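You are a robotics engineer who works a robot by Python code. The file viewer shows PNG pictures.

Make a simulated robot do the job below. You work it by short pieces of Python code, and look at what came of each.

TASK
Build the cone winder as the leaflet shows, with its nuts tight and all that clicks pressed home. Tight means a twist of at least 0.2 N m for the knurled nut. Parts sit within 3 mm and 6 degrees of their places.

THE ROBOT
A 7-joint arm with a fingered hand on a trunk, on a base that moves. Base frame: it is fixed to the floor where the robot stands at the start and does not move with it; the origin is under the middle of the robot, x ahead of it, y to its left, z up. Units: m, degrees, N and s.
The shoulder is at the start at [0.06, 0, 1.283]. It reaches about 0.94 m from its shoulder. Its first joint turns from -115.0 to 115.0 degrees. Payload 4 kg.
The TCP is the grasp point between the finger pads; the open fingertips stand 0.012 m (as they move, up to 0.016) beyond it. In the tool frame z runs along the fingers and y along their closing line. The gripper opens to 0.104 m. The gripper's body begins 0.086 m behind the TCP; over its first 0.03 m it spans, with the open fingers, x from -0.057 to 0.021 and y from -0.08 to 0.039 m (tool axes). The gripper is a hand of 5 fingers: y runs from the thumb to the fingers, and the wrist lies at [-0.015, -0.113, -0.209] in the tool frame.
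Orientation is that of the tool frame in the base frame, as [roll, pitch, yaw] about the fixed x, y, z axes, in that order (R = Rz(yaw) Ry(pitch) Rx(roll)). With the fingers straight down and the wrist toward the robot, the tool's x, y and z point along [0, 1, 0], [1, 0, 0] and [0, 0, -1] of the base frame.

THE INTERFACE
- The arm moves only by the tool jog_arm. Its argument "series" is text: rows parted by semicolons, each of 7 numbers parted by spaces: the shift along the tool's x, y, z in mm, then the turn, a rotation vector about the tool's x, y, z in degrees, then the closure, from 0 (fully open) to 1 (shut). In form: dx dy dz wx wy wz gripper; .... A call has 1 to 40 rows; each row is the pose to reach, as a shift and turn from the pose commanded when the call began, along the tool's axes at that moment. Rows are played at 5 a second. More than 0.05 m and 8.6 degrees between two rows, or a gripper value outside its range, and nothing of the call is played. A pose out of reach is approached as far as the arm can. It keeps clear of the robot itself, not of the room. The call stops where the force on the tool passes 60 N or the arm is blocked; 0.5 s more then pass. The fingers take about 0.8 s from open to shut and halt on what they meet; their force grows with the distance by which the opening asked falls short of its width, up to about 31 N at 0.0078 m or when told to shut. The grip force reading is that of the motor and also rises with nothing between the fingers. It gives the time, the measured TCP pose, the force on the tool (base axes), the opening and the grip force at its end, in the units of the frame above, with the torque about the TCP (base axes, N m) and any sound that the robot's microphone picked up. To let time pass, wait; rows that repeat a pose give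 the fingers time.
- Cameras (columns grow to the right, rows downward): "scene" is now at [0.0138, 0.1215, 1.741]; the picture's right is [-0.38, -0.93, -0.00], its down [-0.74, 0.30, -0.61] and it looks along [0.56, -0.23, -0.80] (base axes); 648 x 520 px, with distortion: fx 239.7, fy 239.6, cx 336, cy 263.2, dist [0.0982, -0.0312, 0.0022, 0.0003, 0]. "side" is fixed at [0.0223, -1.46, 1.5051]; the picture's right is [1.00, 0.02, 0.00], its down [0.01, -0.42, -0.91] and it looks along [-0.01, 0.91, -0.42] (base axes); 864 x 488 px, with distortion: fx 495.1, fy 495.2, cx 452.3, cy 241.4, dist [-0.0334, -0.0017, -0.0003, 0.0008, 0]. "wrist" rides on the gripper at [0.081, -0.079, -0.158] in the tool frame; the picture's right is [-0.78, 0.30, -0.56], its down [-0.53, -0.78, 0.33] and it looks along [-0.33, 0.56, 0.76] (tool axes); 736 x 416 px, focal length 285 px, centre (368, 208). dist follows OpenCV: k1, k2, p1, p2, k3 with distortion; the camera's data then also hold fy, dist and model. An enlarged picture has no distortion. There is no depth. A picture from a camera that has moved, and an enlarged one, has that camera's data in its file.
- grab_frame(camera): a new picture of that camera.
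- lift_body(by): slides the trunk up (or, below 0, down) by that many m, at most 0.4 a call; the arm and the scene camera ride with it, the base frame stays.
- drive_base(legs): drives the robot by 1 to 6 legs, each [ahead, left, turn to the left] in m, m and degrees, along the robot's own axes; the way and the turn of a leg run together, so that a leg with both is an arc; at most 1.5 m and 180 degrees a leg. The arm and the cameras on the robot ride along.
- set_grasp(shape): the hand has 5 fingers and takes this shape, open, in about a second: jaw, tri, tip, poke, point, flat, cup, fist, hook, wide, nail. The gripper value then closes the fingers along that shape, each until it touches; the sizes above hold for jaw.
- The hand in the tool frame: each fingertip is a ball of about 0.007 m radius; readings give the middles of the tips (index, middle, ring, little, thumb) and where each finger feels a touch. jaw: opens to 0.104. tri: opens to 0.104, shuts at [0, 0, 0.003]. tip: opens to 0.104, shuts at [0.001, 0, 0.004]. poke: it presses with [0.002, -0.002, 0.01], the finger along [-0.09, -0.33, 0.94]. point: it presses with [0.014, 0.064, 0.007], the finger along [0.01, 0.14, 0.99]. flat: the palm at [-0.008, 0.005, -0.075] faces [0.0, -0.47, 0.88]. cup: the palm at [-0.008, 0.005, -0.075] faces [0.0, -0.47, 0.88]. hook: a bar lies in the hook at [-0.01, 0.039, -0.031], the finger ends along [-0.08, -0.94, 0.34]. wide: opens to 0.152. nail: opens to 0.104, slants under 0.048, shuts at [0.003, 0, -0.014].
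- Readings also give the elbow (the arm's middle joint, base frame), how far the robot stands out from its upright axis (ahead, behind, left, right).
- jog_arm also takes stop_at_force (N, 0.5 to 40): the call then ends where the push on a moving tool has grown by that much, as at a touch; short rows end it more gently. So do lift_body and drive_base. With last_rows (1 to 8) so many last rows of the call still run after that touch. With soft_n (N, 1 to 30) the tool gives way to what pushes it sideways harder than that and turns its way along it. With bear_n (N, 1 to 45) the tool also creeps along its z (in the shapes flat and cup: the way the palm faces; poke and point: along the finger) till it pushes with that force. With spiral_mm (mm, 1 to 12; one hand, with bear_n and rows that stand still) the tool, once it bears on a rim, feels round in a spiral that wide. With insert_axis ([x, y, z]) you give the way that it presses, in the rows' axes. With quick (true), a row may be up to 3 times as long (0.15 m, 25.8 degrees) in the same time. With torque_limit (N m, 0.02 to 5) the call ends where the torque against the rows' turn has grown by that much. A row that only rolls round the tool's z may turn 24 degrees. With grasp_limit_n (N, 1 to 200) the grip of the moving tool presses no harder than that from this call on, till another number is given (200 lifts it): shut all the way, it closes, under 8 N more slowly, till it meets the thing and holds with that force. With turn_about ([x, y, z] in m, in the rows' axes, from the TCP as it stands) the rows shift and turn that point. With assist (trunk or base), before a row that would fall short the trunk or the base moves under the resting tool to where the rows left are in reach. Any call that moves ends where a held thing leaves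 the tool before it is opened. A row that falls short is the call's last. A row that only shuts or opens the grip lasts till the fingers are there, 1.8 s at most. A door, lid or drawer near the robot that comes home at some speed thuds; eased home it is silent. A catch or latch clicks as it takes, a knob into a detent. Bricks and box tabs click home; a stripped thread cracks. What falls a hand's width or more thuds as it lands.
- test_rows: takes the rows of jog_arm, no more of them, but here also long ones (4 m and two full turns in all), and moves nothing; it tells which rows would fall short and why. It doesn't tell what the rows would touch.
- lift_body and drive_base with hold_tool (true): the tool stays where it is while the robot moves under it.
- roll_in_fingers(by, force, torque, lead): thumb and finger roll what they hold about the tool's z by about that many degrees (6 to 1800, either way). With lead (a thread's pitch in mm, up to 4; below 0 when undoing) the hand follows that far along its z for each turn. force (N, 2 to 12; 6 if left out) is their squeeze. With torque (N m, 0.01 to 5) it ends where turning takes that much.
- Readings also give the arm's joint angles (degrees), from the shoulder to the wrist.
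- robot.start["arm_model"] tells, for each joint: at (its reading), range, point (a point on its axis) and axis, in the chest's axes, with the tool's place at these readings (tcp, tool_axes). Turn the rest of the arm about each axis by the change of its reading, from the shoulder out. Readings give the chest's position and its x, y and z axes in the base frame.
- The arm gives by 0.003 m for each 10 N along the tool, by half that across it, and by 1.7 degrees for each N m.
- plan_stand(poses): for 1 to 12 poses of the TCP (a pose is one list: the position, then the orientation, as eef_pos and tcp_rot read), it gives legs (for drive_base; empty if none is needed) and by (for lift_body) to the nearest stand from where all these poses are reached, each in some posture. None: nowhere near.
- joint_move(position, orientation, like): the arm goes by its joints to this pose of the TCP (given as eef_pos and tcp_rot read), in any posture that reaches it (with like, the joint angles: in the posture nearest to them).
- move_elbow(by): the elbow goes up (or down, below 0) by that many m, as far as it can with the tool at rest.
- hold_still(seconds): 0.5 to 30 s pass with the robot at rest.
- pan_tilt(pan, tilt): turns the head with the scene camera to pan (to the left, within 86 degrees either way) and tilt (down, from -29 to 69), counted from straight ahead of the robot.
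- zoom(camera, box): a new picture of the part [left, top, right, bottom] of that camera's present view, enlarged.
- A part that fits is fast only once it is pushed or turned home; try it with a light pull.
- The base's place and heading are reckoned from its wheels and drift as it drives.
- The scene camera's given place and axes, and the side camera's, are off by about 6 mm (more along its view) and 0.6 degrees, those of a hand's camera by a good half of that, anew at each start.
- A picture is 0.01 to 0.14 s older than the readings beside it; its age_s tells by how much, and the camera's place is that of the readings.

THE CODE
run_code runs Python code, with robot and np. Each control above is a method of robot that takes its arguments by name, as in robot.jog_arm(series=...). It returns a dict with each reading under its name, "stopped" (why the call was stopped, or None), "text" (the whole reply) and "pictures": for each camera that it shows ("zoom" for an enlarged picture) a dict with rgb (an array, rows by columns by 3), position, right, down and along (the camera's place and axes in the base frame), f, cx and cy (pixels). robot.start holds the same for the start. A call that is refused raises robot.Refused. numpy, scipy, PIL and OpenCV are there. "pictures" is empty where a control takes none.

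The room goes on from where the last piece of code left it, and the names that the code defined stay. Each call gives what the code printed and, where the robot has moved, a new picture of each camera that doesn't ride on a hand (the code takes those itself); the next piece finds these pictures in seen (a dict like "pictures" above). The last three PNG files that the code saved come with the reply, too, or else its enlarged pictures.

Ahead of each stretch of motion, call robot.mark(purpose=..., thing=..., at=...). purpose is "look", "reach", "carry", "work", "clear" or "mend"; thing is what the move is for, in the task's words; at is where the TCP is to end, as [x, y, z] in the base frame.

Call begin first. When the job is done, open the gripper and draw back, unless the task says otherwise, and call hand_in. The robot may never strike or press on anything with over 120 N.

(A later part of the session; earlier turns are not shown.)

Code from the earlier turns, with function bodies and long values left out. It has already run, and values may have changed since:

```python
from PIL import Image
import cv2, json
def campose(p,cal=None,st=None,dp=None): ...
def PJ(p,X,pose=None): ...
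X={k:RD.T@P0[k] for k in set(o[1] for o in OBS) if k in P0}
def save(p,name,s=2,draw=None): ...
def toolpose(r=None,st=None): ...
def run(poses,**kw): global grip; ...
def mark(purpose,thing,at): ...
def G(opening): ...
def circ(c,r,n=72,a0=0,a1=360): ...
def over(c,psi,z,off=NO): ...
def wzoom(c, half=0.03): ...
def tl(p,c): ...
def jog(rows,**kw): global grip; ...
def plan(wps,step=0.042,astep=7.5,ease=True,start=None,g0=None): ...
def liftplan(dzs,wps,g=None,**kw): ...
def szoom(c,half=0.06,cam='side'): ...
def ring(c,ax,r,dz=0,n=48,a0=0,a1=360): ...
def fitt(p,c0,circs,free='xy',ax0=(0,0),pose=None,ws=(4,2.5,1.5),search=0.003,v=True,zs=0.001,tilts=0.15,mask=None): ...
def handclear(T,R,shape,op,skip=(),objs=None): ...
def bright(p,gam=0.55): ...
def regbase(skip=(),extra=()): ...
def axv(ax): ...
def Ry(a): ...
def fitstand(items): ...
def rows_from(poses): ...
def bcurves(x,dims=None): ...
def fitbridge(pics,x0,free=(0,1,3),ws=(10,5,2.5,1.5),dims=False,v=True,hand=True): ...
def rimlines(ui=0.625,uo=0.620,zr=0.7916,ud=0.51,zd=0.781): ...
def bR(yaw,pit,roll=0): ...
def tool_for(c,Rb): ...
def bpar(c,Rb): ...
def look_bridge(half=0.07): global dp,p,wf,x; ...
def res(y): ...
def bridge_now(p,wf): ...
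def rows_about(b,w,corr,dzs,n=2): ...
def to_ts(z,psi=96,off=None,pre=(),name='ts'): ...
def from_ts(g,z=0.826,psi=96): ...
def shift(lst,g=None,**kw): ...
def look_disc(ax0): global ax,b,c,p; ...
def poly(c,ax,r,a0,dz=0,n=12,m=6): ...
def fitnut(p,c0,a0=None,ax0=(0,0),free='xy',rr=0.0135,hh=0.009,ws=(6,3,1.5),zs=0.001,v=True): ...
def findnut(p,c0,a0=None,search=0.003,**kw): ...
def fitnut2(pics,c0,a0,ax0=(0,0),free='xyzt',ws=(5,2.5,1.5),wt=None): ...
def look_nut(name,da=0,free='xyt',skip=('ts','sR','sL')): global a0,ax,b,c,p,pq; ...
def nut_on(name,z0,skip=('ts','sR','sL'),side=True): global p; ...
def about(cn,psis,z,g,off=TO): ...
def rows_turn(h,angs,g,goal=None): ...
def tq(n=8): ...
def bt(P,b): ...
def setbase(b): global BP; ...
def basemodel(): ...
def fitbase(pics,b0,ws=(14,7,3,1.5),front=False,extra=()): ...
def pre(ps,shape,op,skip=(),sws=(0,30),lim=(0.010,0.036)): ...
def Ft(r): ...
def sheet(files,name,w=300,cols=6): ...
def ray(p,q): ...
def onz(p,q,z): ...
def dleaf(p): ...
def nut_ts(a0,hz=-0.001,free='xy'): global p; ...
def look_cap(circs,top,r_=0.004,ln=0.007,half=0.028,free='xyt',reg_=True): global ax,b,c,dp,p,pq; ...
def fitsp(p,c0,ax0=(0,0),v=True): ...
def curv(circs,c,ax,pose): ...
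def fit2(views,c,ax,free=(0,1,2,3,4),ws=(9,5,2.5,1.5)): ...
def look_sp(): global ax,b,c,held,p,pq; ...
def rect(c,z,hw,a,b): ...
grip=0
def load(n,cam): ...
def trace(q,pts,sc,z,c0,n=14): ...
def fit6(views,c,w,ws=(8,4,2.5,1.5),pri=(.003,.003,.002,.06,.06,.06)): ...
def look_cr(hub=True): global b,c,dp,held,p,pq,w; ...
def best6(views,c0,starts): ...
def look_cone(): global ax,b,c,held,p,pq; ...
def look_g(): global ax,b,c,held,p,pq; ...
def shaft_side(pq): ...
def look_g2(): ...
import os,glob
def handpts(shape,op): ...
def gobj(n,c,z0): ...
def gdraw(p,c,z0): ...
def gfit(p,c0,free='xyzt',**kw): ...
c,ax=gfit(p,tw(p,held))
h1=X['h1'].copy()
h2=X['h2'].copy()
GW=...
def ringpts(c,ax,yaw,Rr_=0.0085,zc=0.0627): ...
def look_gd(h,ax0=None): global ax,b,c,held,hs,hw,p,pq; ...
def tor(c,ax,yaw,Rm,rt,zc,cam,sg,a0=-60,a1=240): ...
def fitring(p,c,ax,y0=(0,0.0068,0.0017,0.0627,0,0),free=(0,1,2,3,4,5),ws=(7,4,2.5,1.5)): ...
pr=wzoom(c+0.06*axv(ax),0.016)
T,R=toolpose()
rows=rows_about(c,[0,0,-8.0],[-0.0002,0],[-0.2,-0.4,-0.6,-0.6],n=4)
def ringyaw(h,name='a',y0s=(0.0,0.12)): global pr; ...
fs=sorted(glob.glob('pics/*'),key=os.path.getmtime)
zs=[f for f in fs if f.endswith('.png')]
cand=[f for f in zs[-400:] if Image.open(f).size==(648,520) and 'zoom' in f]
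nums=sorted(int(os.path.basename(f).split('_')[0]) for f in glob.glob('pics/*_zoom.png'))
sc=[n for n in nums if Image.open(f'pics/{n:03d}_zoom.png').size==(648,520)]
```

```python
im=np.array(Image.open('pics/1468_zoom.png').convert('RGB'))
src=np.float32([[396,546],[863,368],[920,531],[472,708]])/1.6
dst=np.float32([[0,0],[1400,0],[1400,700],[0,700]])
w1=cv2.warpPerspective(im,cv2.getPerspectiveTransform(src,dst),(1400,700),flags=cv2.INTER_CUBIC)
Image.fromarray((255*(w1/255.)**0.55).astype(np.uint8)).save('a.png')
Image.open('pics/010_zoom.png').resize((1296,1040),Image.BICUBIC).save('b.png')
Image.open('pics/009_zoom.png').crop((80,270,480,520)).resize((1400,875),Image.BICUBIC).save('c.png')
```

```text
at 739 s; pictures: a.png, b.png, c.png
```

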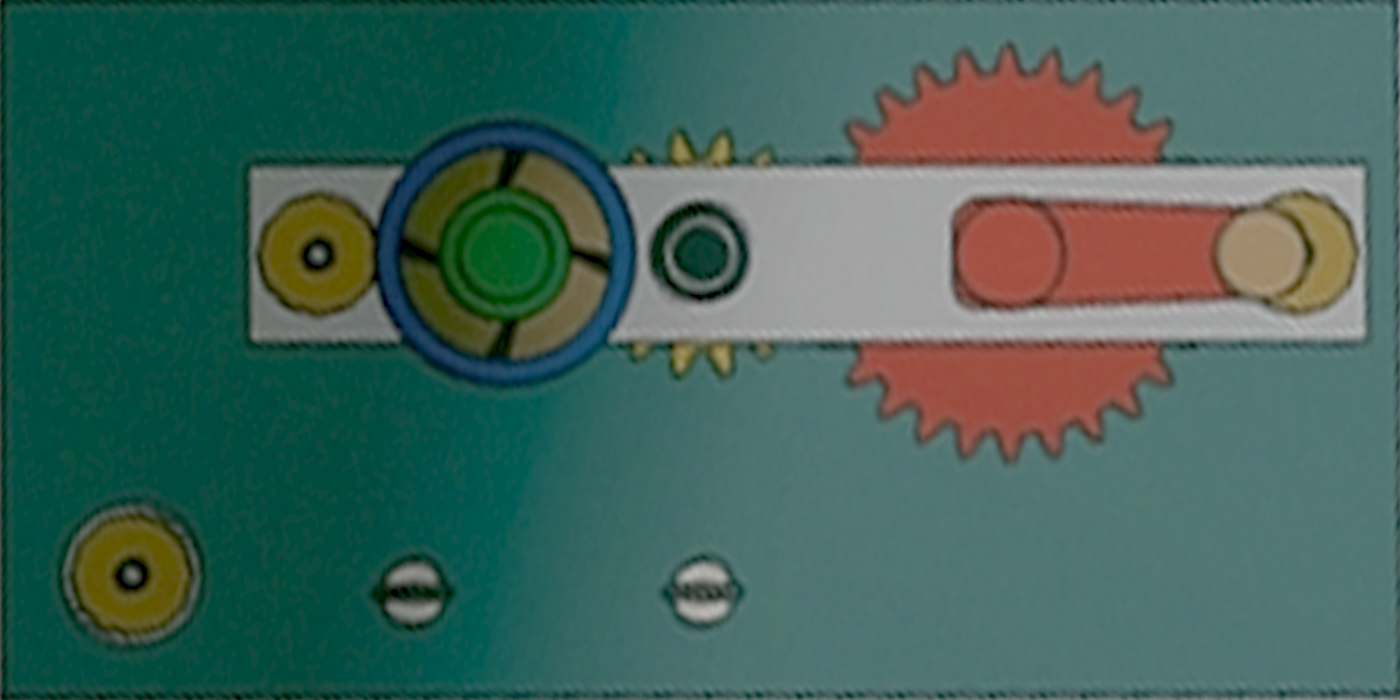

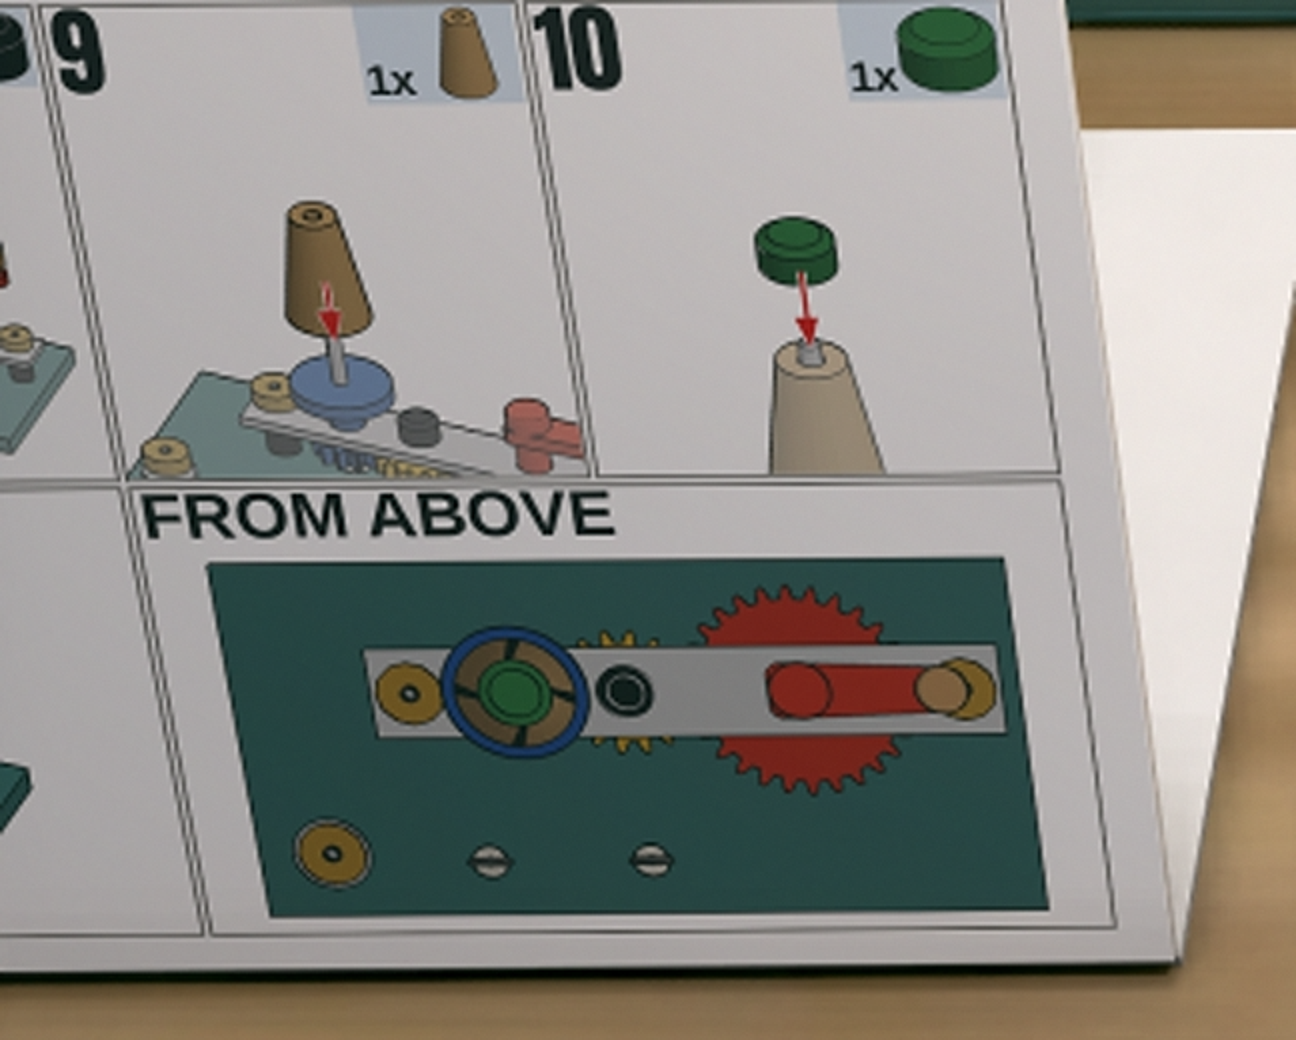

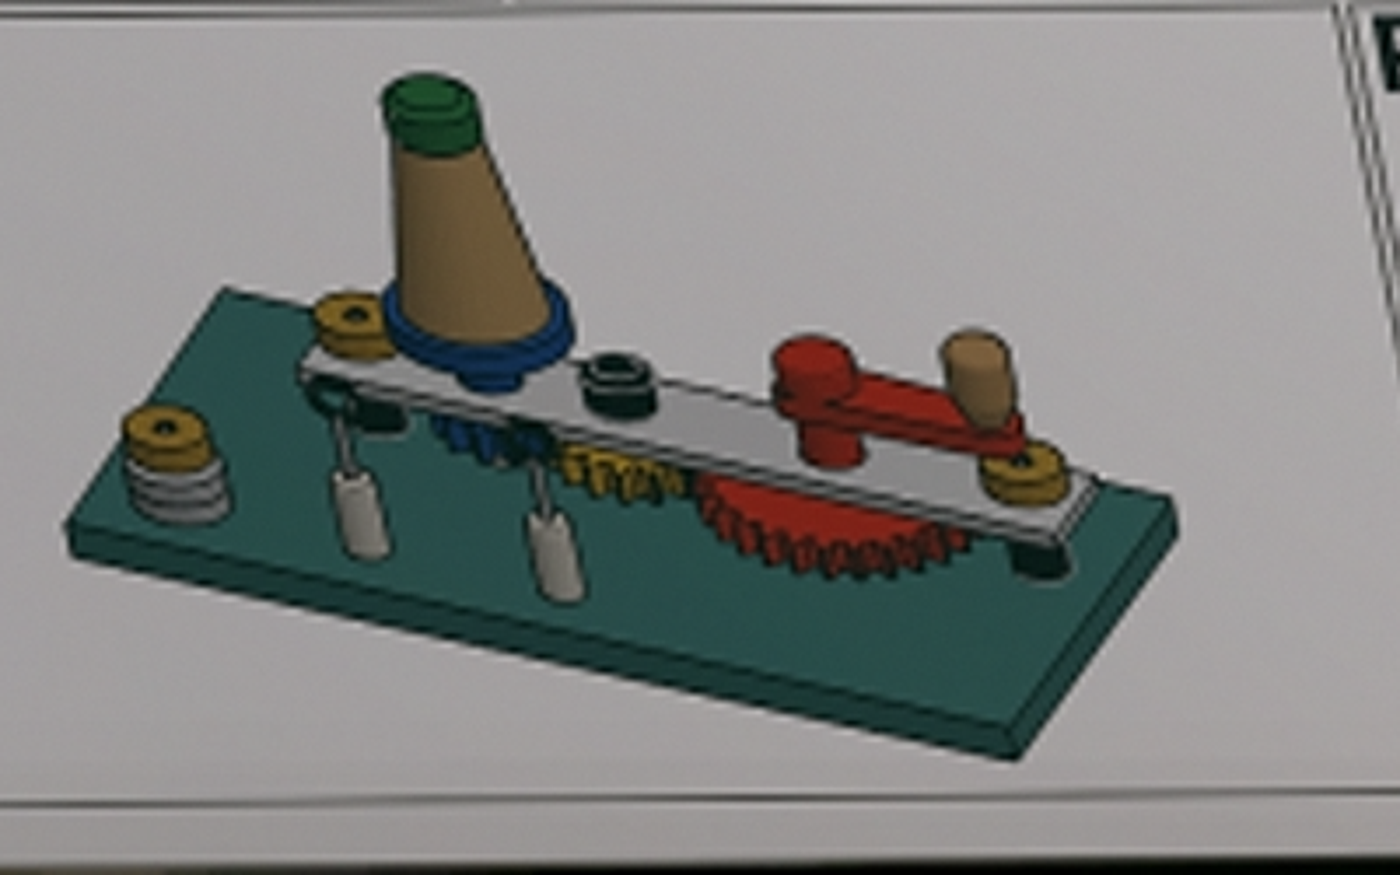

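```python
T,R=toolpose()
g_=G(0.030)
hc=np.array([0.8034,0.6012,0.7947])
e=over(hc,-68,0.884,off=(0.0008,0))
ps=[(T+[0,0,0.0008],R,g_)]+liftplan([0.006,0.018],[(*e,g_)],g=g_,step=0.03)
for t,R_,g in ps: print(np.round(t,4),handclear(t,R_,'tri',0.030,objs=gobj('a',hc,0.7947))[0])
mark('clear','yarn guide',e)
r=run(ps,grasp_limit_n=7.5)
ringyaw(hc,y0s=(0.05,0.15))
pq=szoom(hc+[0,0,0.055],0.018);save(bright(pq),'b',1.3)
```

```text
[0.8    0.6013 0.8187] (np.float64(6.2), 'ar', 'index')
[0.8    0.6013 0.8239] (np.float64(6.2), 'ar', 'index')
[0.8    0.6013 0.8359] (np.float64(6.2), 'ar', 'index')
[0.8013 0.6011 0.8599] (np.float64(6.8), 'ar', 'thumb')
[0.8027 0.6009 0.884 ] (np.float64(12.2), 'ar', 'thumb')
t742.7 stop=None TCP [0.8035 0.6006 0.8815] psi -68.4 tilt [0.1 0.3] F [0.3 1.  0.4] tq [0.01, 0.01, 0.0] open 0.0313 gf 0.1
   q [-55.6, 84.7, -34.8, 46.7, 1.7, 67.1, 114.3] elbow [0.482 0.567 1.28 ] chest z 1.2469 L 0.644 leaf 0.057 shelf 0.208 cam 0.206 tips [0.0086, 0.0219, 0.0048] [-0.0002, -0.0237, 0.0029]
    {"joints allow a turn about the tool's z of": [30.0, -110.0]}
reg dp [ 0.66  0.14 -4.59] [-0.043  0.008  0.03 ] n 82 inl 77 med 0.20
fit2 [0.8041 0.6001 0.7947] tilt [0. 0.] inl 23 29
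ring yaw 1.4 [0.007  0.0015 0.0628 0.0009 0.0021] inl 60 86
ring yaw 1.5 [ 0.007   0.0015  0.0628 -0.0007 -0.0025] inl 18 37
at 743 s; pictures: scene, side, a.png, b.png
```

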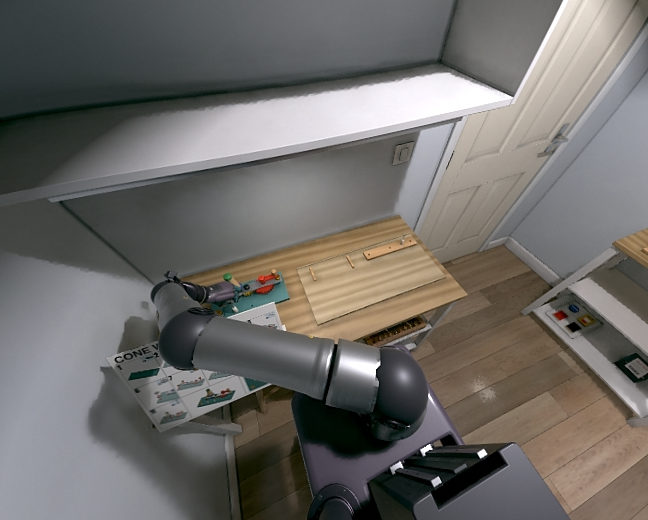

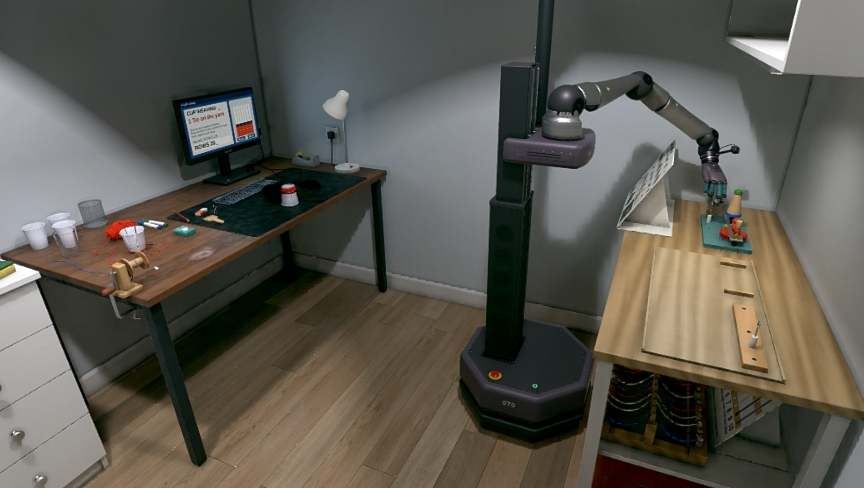

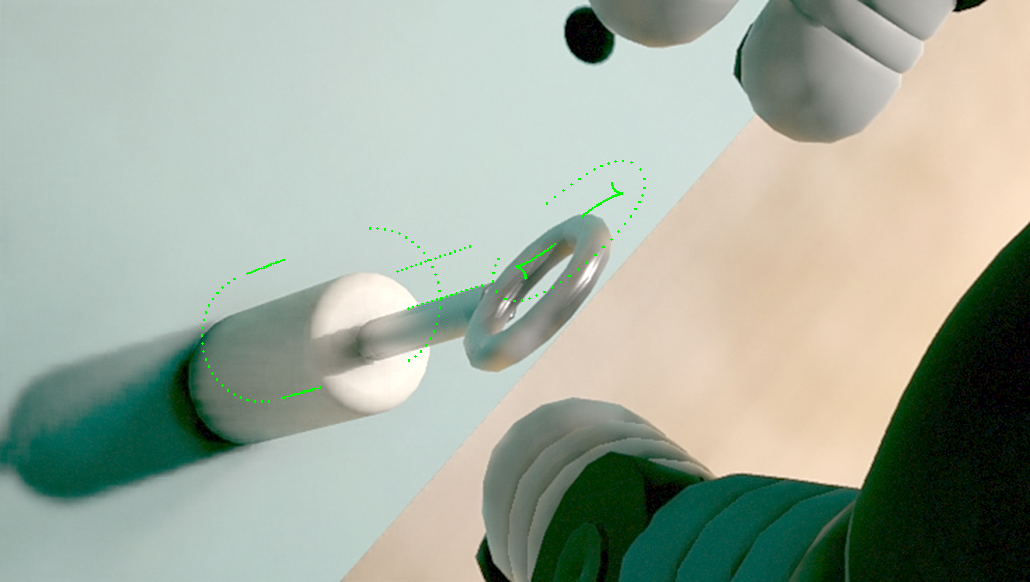

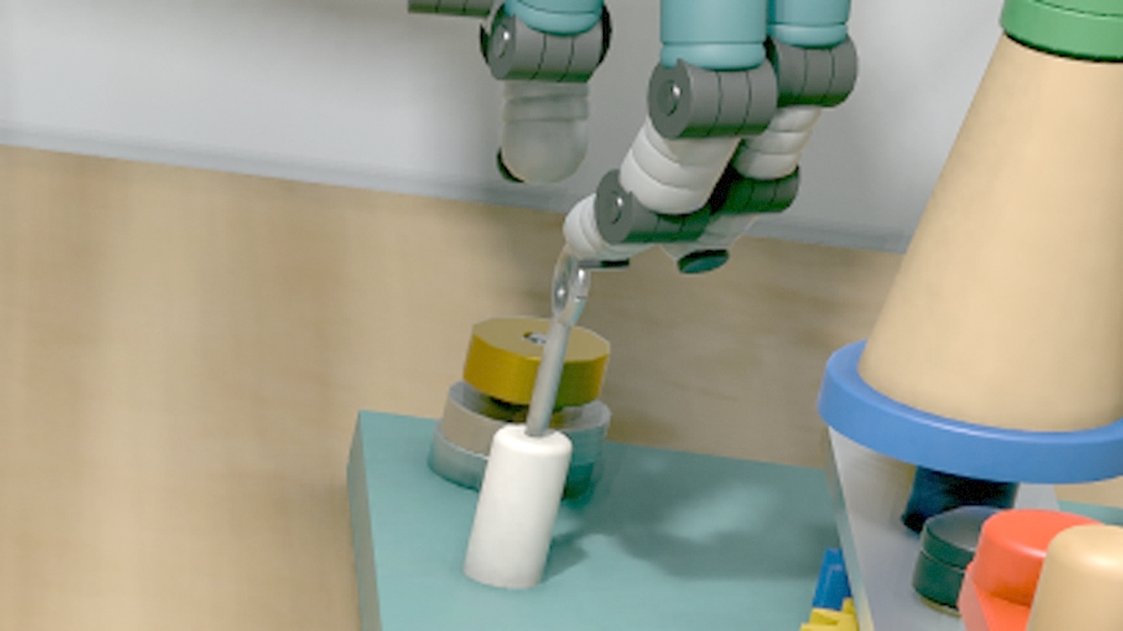

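```python
pr.pop('dp',None);pr.pop('draw',None)
GF=[(0.007,0.0292,'far'),(0.007,0.0005,'near'),(0.007,0.002,0.028,'side+'),(0.007,0.002,0.028,'side-'),(0.0019,0.036,0.050,'side+'),(0.0019,0.036,0.050,'side-')]
c_,ax_=fitt(pr,hc,GF,'xy',search=0.006)
c_,ax_=fit2([(pr,GF)],c_,ax_,free=(0,1,2),ws=(5,3,2));d=list(pr['draw'])
for y0 in (0.03,0.12,0.2): y,dr=fitring(pr,c_,ax_,y0=(y0,0.007,0.0015,0.0628,0,0),free=(0,4,5),ws=(14,8,4,2.5))
y,dr=fitring(pr,c_,ax_,y0=y,free=(0,1,2,3,4,5),ws=(4,2.5))
save(bright(pr),'a',1.6,dr+d)
e1=onz(pr,np.array([345,578])/1.4,c_[2]);e2=onz(pr,np.array([748,120])/1.4,c_[2]);print(e1,e2,np.degrees(np.arctan2(-(e1-e2)[0],(e1-e2)[1])))
print(campose(pq)[0])
```

```text
fit [0.8029 0.6033 0.7947] tilt [0. 0.] r [0.007  0.007  0.007  0.007  0.0019 0.0019] n 95 inl 76 moved [-0.48  2.11  0.  ]
fit2 [0.8022 0.6018 0.7917] tilt [0. 0.] inl 98 109
ring yaw 7.8 [ 0.007   0.0015  0.0628 -0.0002 -0.0001] inl 89 107
ring yaw 7.8 [ 0.007   0.0015  0.0628 -0.0002 -0.0001] inl 88 107
ring yaw 7.8 [ 0.007   0.0015  0.0628 -0.0002 -0.0001] inl 92 107
ring yaw 8.3 [ 0.0069  0.0015  0.0628 -0.0002 -0.0001] inl 101 113
[0.7789 0.6077 0.7917] [0.779  0.5279 0.7917] 0.09144666482408337
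[ 0.5701 -1.3464  1.5067]
at 743 s; pictures: a.png
```

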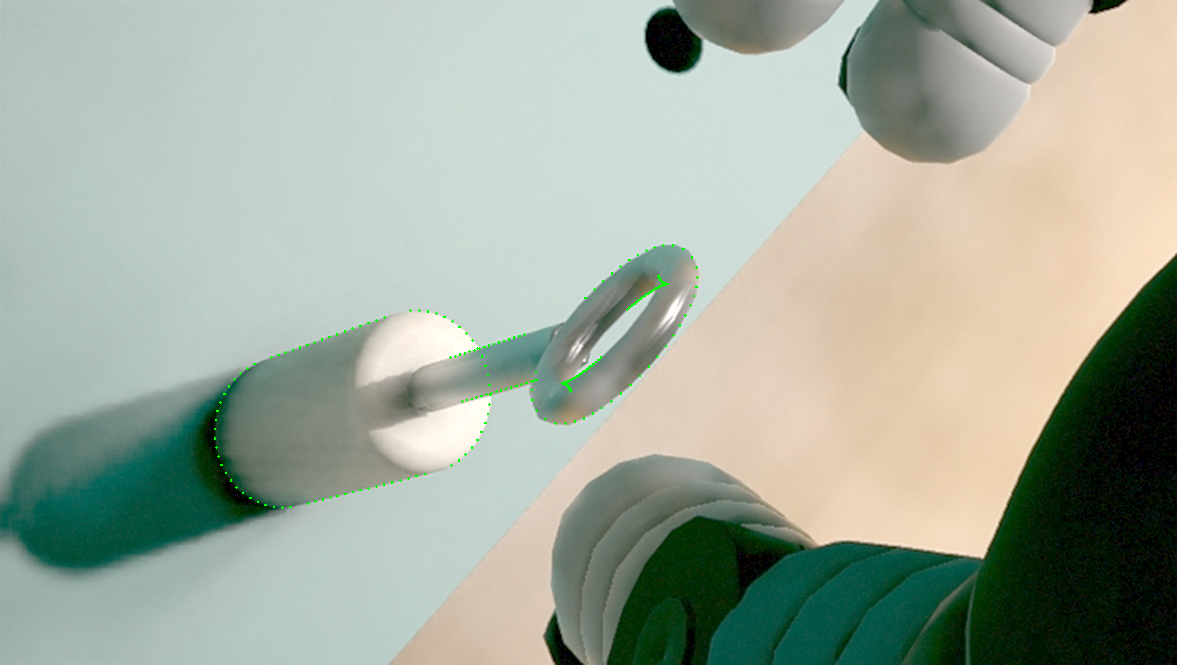

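```python
T,R=toolpose();print(tl(pr,c_))
e=over(c_,-63,c_[2]+0.0265,off=(0.0005,0.0));print(e)
ps=plan([(e[0],e[1],T[2]-0.02,-65,grip),(*e,grip)],step=0.022)
mark('mend','yarn guide',e)
r=run(ps,stop_at_force=3)
p=wzoom(hc+[0,0,0.03],0.042)
c,ax=fitt(p,c_,GF,'xy',search=0.004);c,ax=fit2([(p,GF)],c,ax,free=(0,1,2),ws=(4,2.5));print(tl(p,c))
save(bright(p),'a',1.4,p['draw'])
s2=szoom([0.68,0.65,1.04],0.10);save(bright(s2),'c',1.0,[(PJ(s2,np.array([[0.642,v_,1.044] for v_ in np.arange(0.45,0.86,0.05)])),(255,0,0))])
```

```text
[-0.0016 -0.0004  0.0896]
(np.float64(0.8017629414953021), np.float64(0.6015930893091265), np.float64(0.8181663903491482), -63)
t745.7 stop=None TCP [0.8017 0.6015 0.8184] psi -63.0 tilt [ 0.2 -0. ] F [-0.3 -0.6  0.2] tq [-0.02, 0.0, 0.02] open 0.0313 gf 0.1
   q [-54.9, 91.7, -33.9, 43.2, 0.8, 61.6, 113.6] elbow [0.484 0.565 1.233] chest z 1.2469 L 0.652 leaf 0.005 shelf 0.251 cam 0.203 tips [0.0086, 0.0219, 0.0048] [-0.0002, -0.0237, 0.0029]
    {"joints allow a turn about the tool's z of": [20.0, -200.0]}
fit [0.8013 0.5987 0.7917] tilt [0. 0.] r [0.007  0.007  0.007  0.007  0.0019 0.0019] n 108 inl 103 moved [-0.88 -3.07  0.  ]
fit2 [0.8016 0.5993 0.7926] tilt [0. 0.] inl 102 109
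[-0.0001  0.0008  0.0262]
at 746 s; pictures: scene, side, a.png, c.png
```

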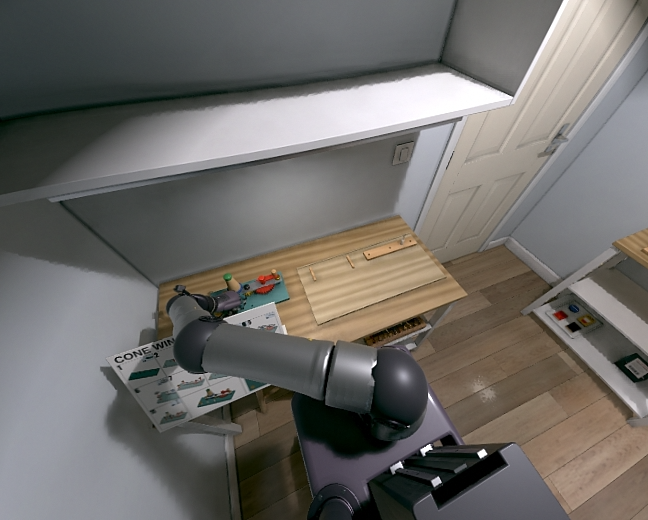

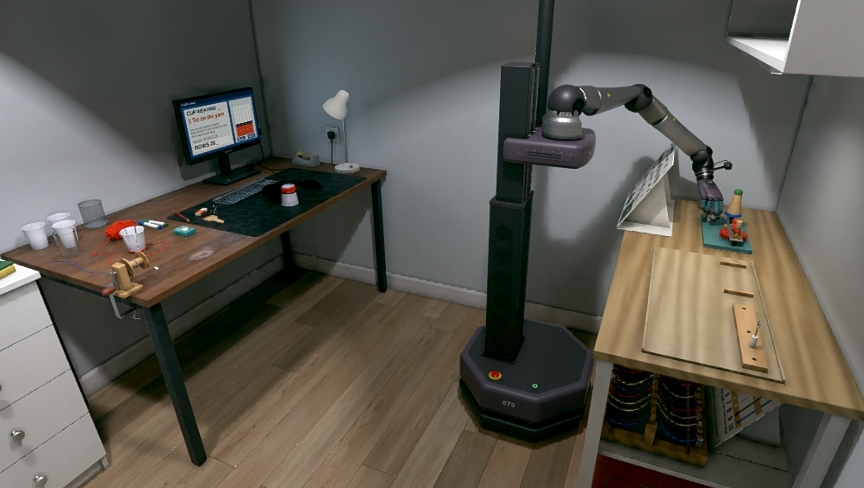

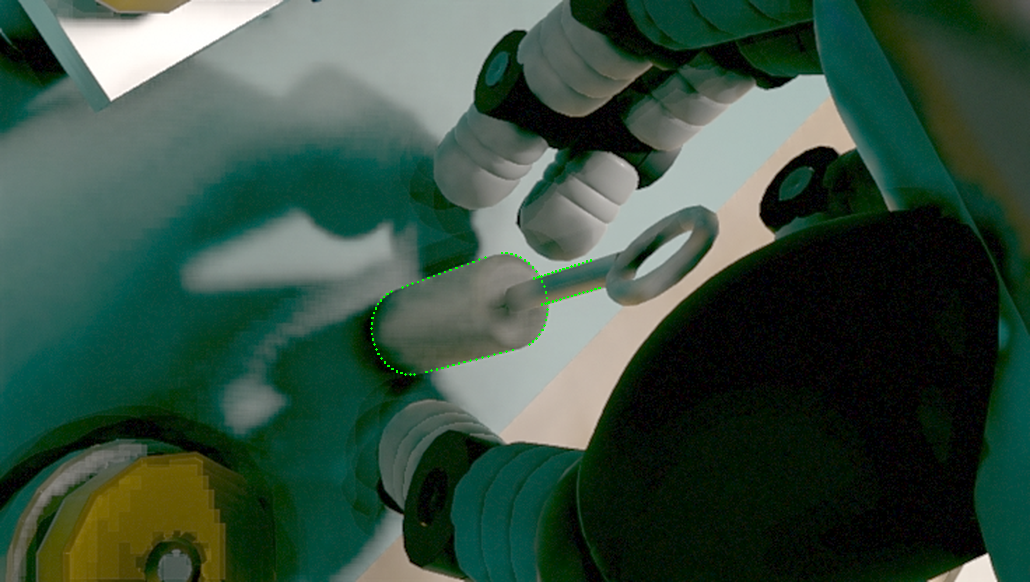

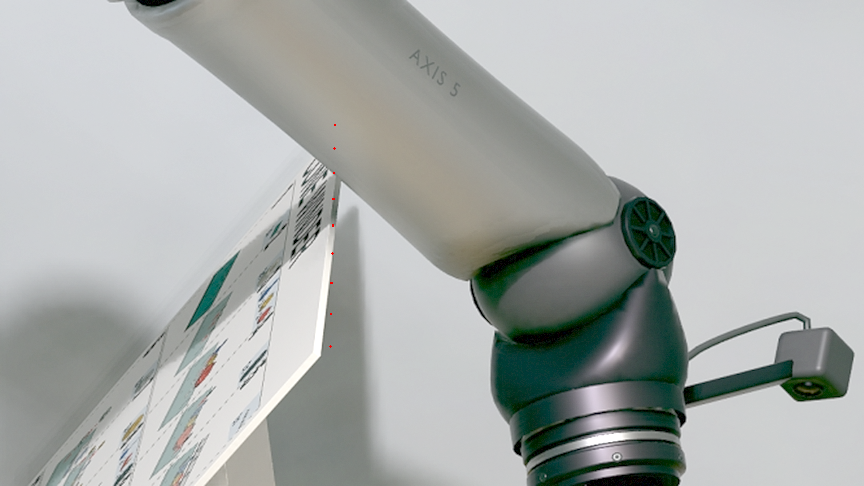

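```python
r=jog([np.r_[0,0,0,0,0,0,1]],grasp_limit_n=20)
print(r['fingertips'])
T,R=toolpose()
rows=rows_about(c,[0,0,-12.0],[0,0],[0,0,0,0,0,0],n=4)
r=jog(rows,torque_limit=0.2)
def ringyaw(c0,name='a',y0s=(0.02,0.13)):
    global pr,c_,ax_
    pr=wzoom(c0+[0,0,0.045],0.016)
    c_,ax_=fitt(pr,c0,GW,'xy',search=0.003);pr.pop('draw',None)
    c_,ax_=fit2([(pr,GW)],c_,ax_,free=(0,1,3,4),ws=(6,4,2.5));d=list(pr['draw'])
    for y0 in y0s: y,dr=fitring(pr,c_,ax_,y0=(y0,0.0069,0.0015,0.0628,0,0),free=(0,4,5),ws=(12,7,4,2.5))
    save(bright(pr),name,1.4,dr+d)
ringyaw(c)
pq=szoom(hc+[0,0,0.01],0.04);save(bright(pq),'b',1.2,[(PJ(pq,circ(h2,0.0036,24)),(255,0,0))])
```

```text
t747.3 stop=None TCP [0.8017 0.6018 0.8183] psi -63.0 tilt [ 0.2 -0. ] F [-0.8  0.1 -0.5] tq [-0.05, 0.0, -0.01] open 0.0043 gf 19.9
   q [-55.0, 91.7, -33.9, 43.2, 0.8, 61.6, 113.6] elbow [0.484 0.565 1.233] chest z 1.2469 L 0.652 leaf 0.005 shelf 0.251 cam 0.203 tips [0.0086, 0.0079, 0.0041] [-0.0006, -0.0116, 0.0023]
    {'mean force': [-0.12, 0.05, 0.21], 'touch': [[0.0062, 0.0051, 0.0036], [-0.0048, 0.0032, 0.0066], None, None, [-0.0005, -0.0072, 0.0018]], "joints allow a turn about the tool's z of": [20.0, -200.0]}
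[[0.0086, 0.0079, 0.0041], [-0.0088, 0.0065, 0.0038], [-0.0242, -0.0068, -0.0596], [-0.0361, -0.0084, -0.0646], [-0.0006, -0.0116, 0.0023]]
t748.7 stop=None TCP [0.8004 0.6025 0.8192] psi -74.6 tilt [-0.3 -0.1] F [-2.  -0.1 -0.8] tq [-0.01, 0.07, 0.09] open 0.0021 gf 19.9
   q [-51.4, 95.8, -33.9, 31.8, 3.4, 74.2, 121.6] elbow [0.499 0.55  1.21 ] chest z 1.2469 L 0.674 leaf 0.011 shelf 0.254 cam 0.223 tips [0.0096, 0.0076, 0.0051] [-0.0006, -0.0108, 0.0024]
    {'mean force': [-3.58, 1.54, -0.37], 'touch': [[0.0071, 0.006, 0.0052], [-0.0053, 0.0022, 0.0065], None, None, [0.0008, -0.0053, 0.0018]], "joints allow a turn about the tool's z of": [10.0, -210.0]}
fit [0.8013 0.602  0.7926] tilt [0. 0.] r [0.007  0.007  0.007  0.007  0.0019 0.0019] n 99 inl 71 moved [-0.26  2.73  0.  ]
fit2 [0.8013 0.602  0.7926] tilt [-0.1  0.1] inl 68 103
ring yaw 7.4 [ 0.0069  0.0015  0.0628 -0.      0.0001] inl 93 122
ring yaw 7.4 [ 0.0069  0.0015  0.0628 -0.      0.    ] inl 94 122
at 749 s; pictures: scene, side, a.png, b.png
```

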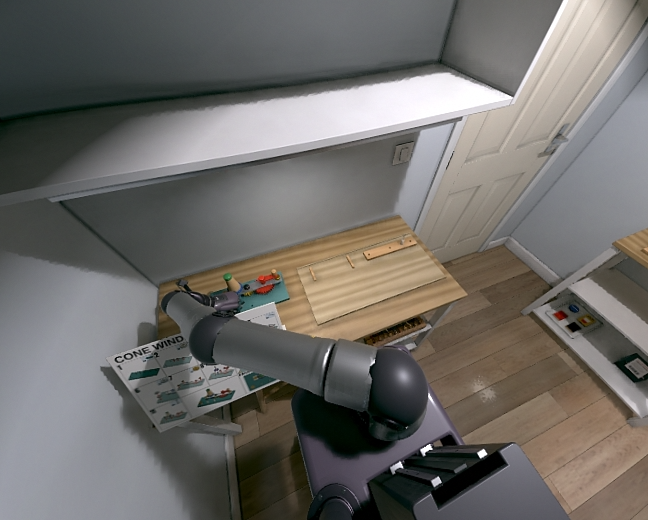

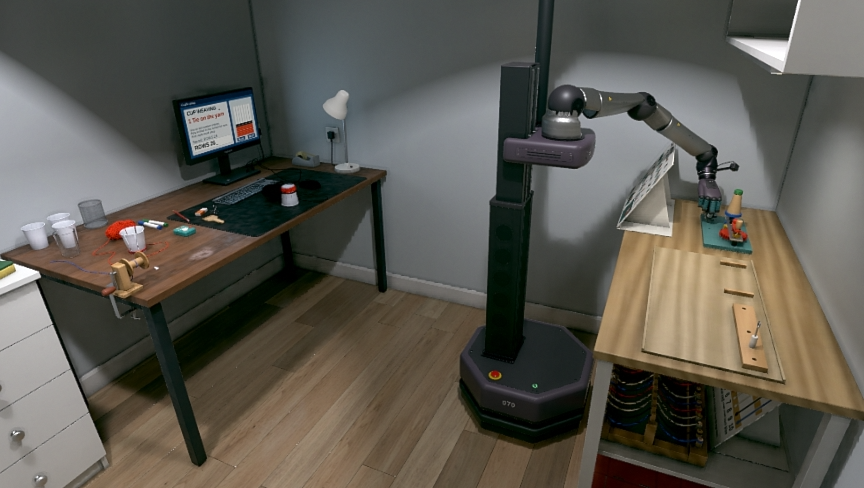

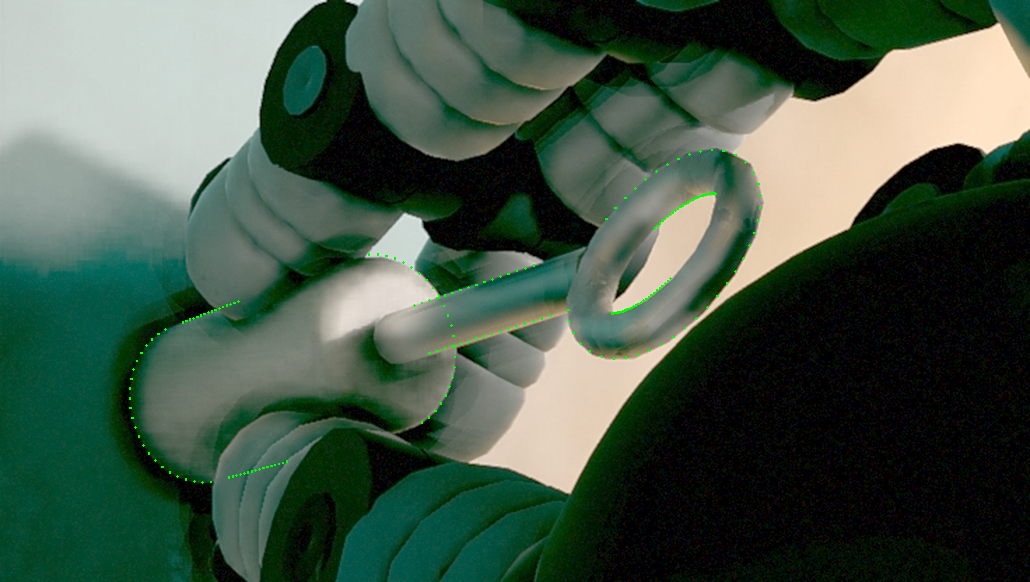

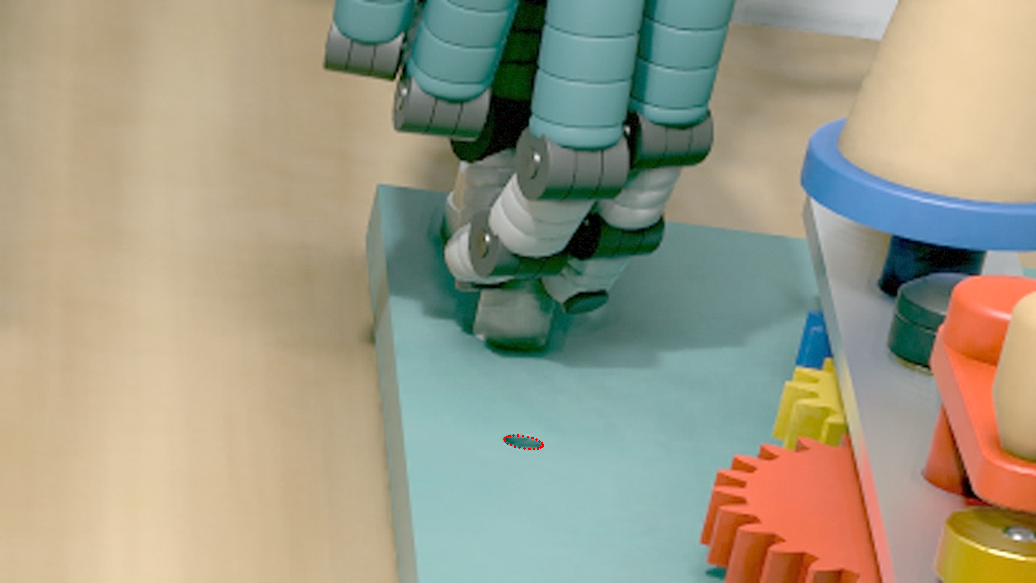

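```python
r=shift([(-0.5,0,-1),(-0.8,0,-2.2),(-0.8,0,-3.5),(-0.8,0,-4.5),(-0.8,0,-4.5),(-0.8,0,-4.5)],stop_at_force=9)
pq=szoom(hc+[0,0,0.01],0.04);save(bright(pq),'b',1.2,[(PJ(pq,circ(h2,0.0036,24)),(255,0,0))])
s2=szoom([0.83,0.42,0.79],0.05);save(bright(s2),'c',1.2,[(PJ(s2,np.array([X['baseFR'],X['baseBR'],X['cFL']])),(255,0,0))])
```

```text
t750.6 stop=None TCP [0.8013 0.6032 0.8235] psi -74.8 tilt [-0.2  0.1] F [1.4 0.2 0.4] tq [0.0, -0.04, 0.04] open 0.0014 gf 13.8
   q [-51.6, 95.0, -33.9, 32.7, 3.4, 74.0, 121.5] elbow [0.497 0.551 1.219] chest z 1.2469 L 0.673 leaf 0.015 shelf 0.249 cam 0.223 tips [0.0092, 0.0083, 0.0035] [-0.0011, -0.005, 0.0018]
    {'mean force': [-0.19, -0.23, -0.31], 'touch': [[0.0079, 0.008, 0.0034], None, None, None, [-0.0018, -0.0019, 0.0017]], "joints allow a turn about the tool's z of": [10.0, -210.0], 'heard': 'pop'}
at 751 s; pictures: scene, side, b.png, c.png
```

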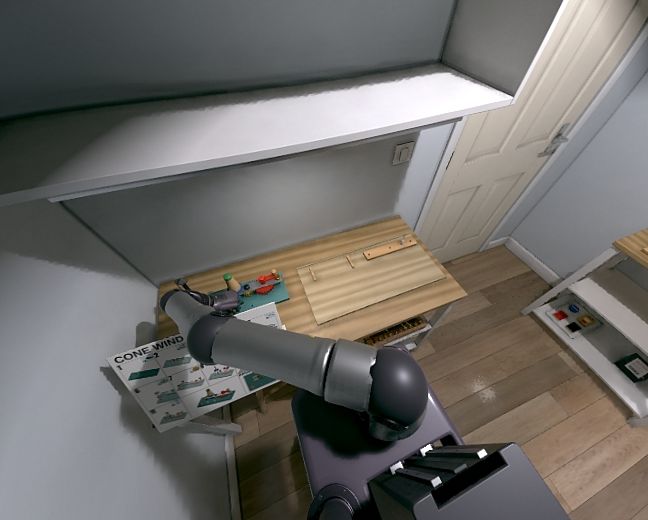

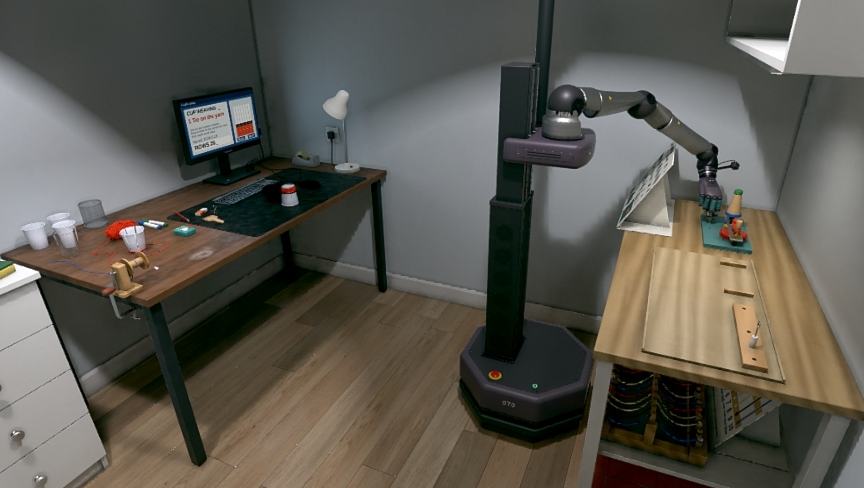

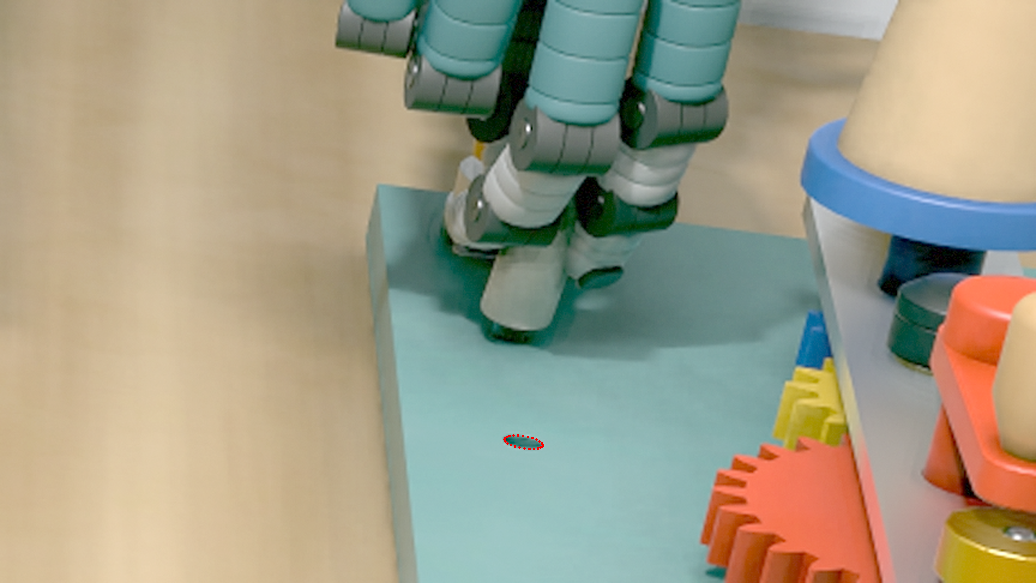

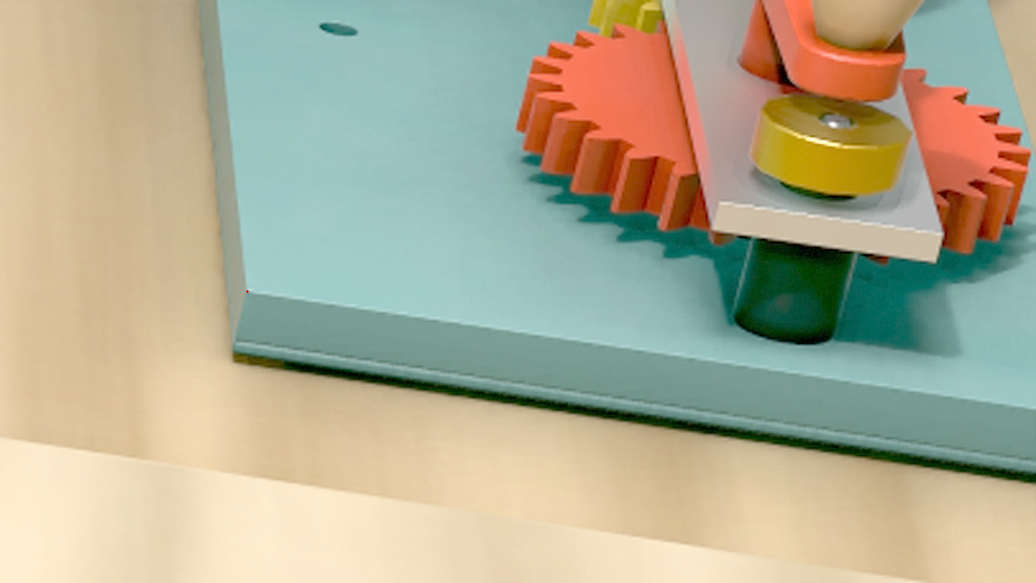

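```python
print(r['fingertips'])
p=wzoom(hc+[0,0,0.035],0.04);save(bright(p),'a',1.5)
pq=szoom(hc+[0,0,0.035],0.04);save(bright(pq),'b',1.3)
```

```text
[[0.0092, 0.0083, 0.0035], [-0.0104, 0.001, 0.0005], [-0.0241, -0.004, -0.0656], [-0.0371, -0.0047, -0.0698], [-0.0011, -0.005, 0.0018]]
at 751 s; pictures: a.png, b.png
```

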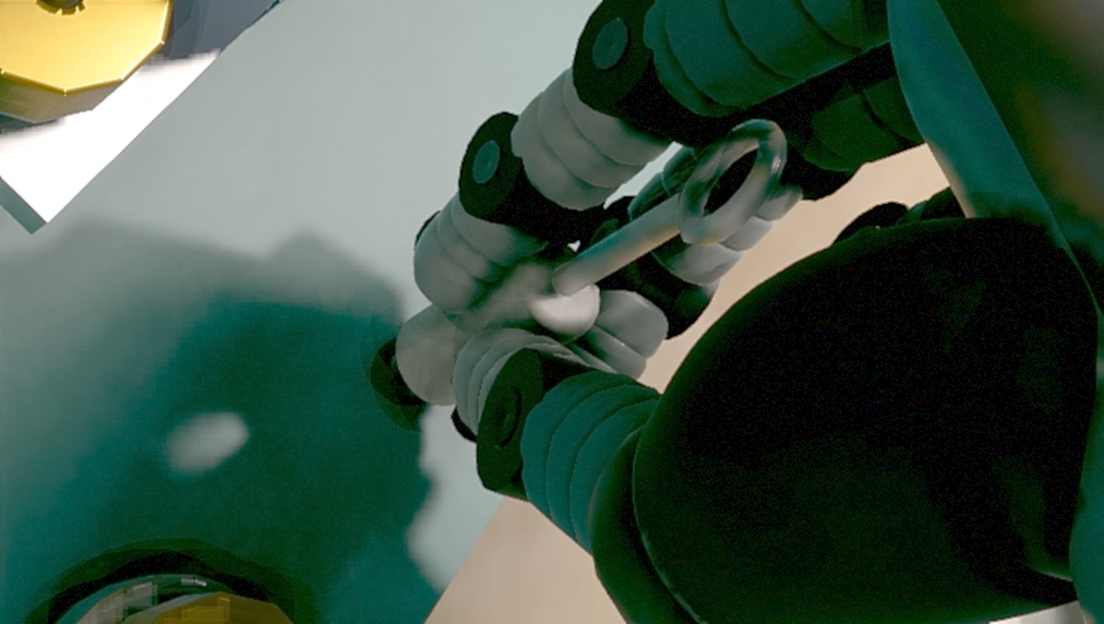

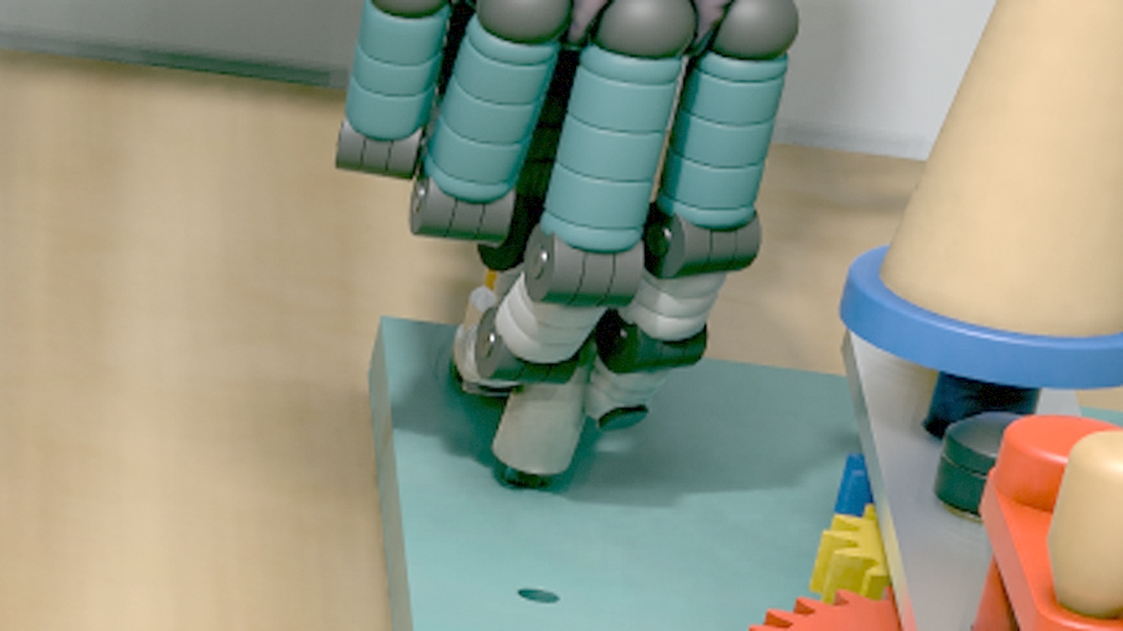

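```python
T,R=toolpose()
# hand-picked points: ring centre and body-bottom centre
def init_from(p,pxring,pxbot,zb,s=1.5):
    cb=onz(p,np.array(pxbot)/s,zb);cr=onz(p,np.array(pxring)/s,zb+0.0622);d=cr-cb;d/=np.linalg.norm(d)
    return cb,np.array([-np.arcsin(d[1]),np.arcsin(d[0])])
zb=0.7926+0.0043
c0,ax0=init_from(p,(733,183),(436,356),zb);print(c0,np.degrees(ax0))
GW2=[(0.007,0.0005,'near'),(0.0019,0.034,0.050,'side+'),(0.0019,0.034,0.050,'side-')]
c,ax=fit2([(p,GW2)],c0,ax0,free=(0,1,3,4),ws=(6,4,2.5));d=list(p['draw'])
for y0 in (0,0.15,0.3): y,dr=fitring(p,c,ax,y0=(y0,0.0069,0.0015,0.0628,0,0),free=(0,4,5),ws=(8,5,3,2))
print(tl(p,c),tl(p,c+0.0235*axv(ax)))
save(bright(p),'a',1.5,d+dr+[(PJ(p,ring(c,ax,0.007,0.0292)),(255,0,0))])
cs_,axs=fit2([(pq,[(0.007,0.0003,'near'),(0.007,0.001,0.012,'side+'),(0.007,0.001,0.012,'side-')])],np.array([0.8045,0.600,0.799]),ax,free=(0,2,4),ws=(9,5,2.5,1.5))
save(bright(pq),'b',1.3,pq['draw']+[(PJ(pq,circ(h1,0.0036,24)),(255,0,0))])
```

```text
[0.8022 0.5988 0.7969] [9.6691 3.0157]
fit2 [0.8015 0.5978 0.7969] tilt [-17.1  14.9] inl 40 53
ring yaw 1.9 [ 0.0069  0.0015  0.0628 -0.0002 -0.0007] inl 52 71
ring yaw 4.7 [ 0.0069  0.0015  0.0628  0.0001 -0.0008] inl 46 77
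ring yaw 11.1 [ 0.0069  0.0015  0.0628 -0.0008 -0.0012] inl 51 81
[-0.0021  0.0045  0.0276] [ 0.0055 -0.0005  0.006 ]
fit2 [0.8035 0.6    0.7973] tilt [-17.1   8. ] inl 38 43
at 751 s; pictures: a.png, b.png
```

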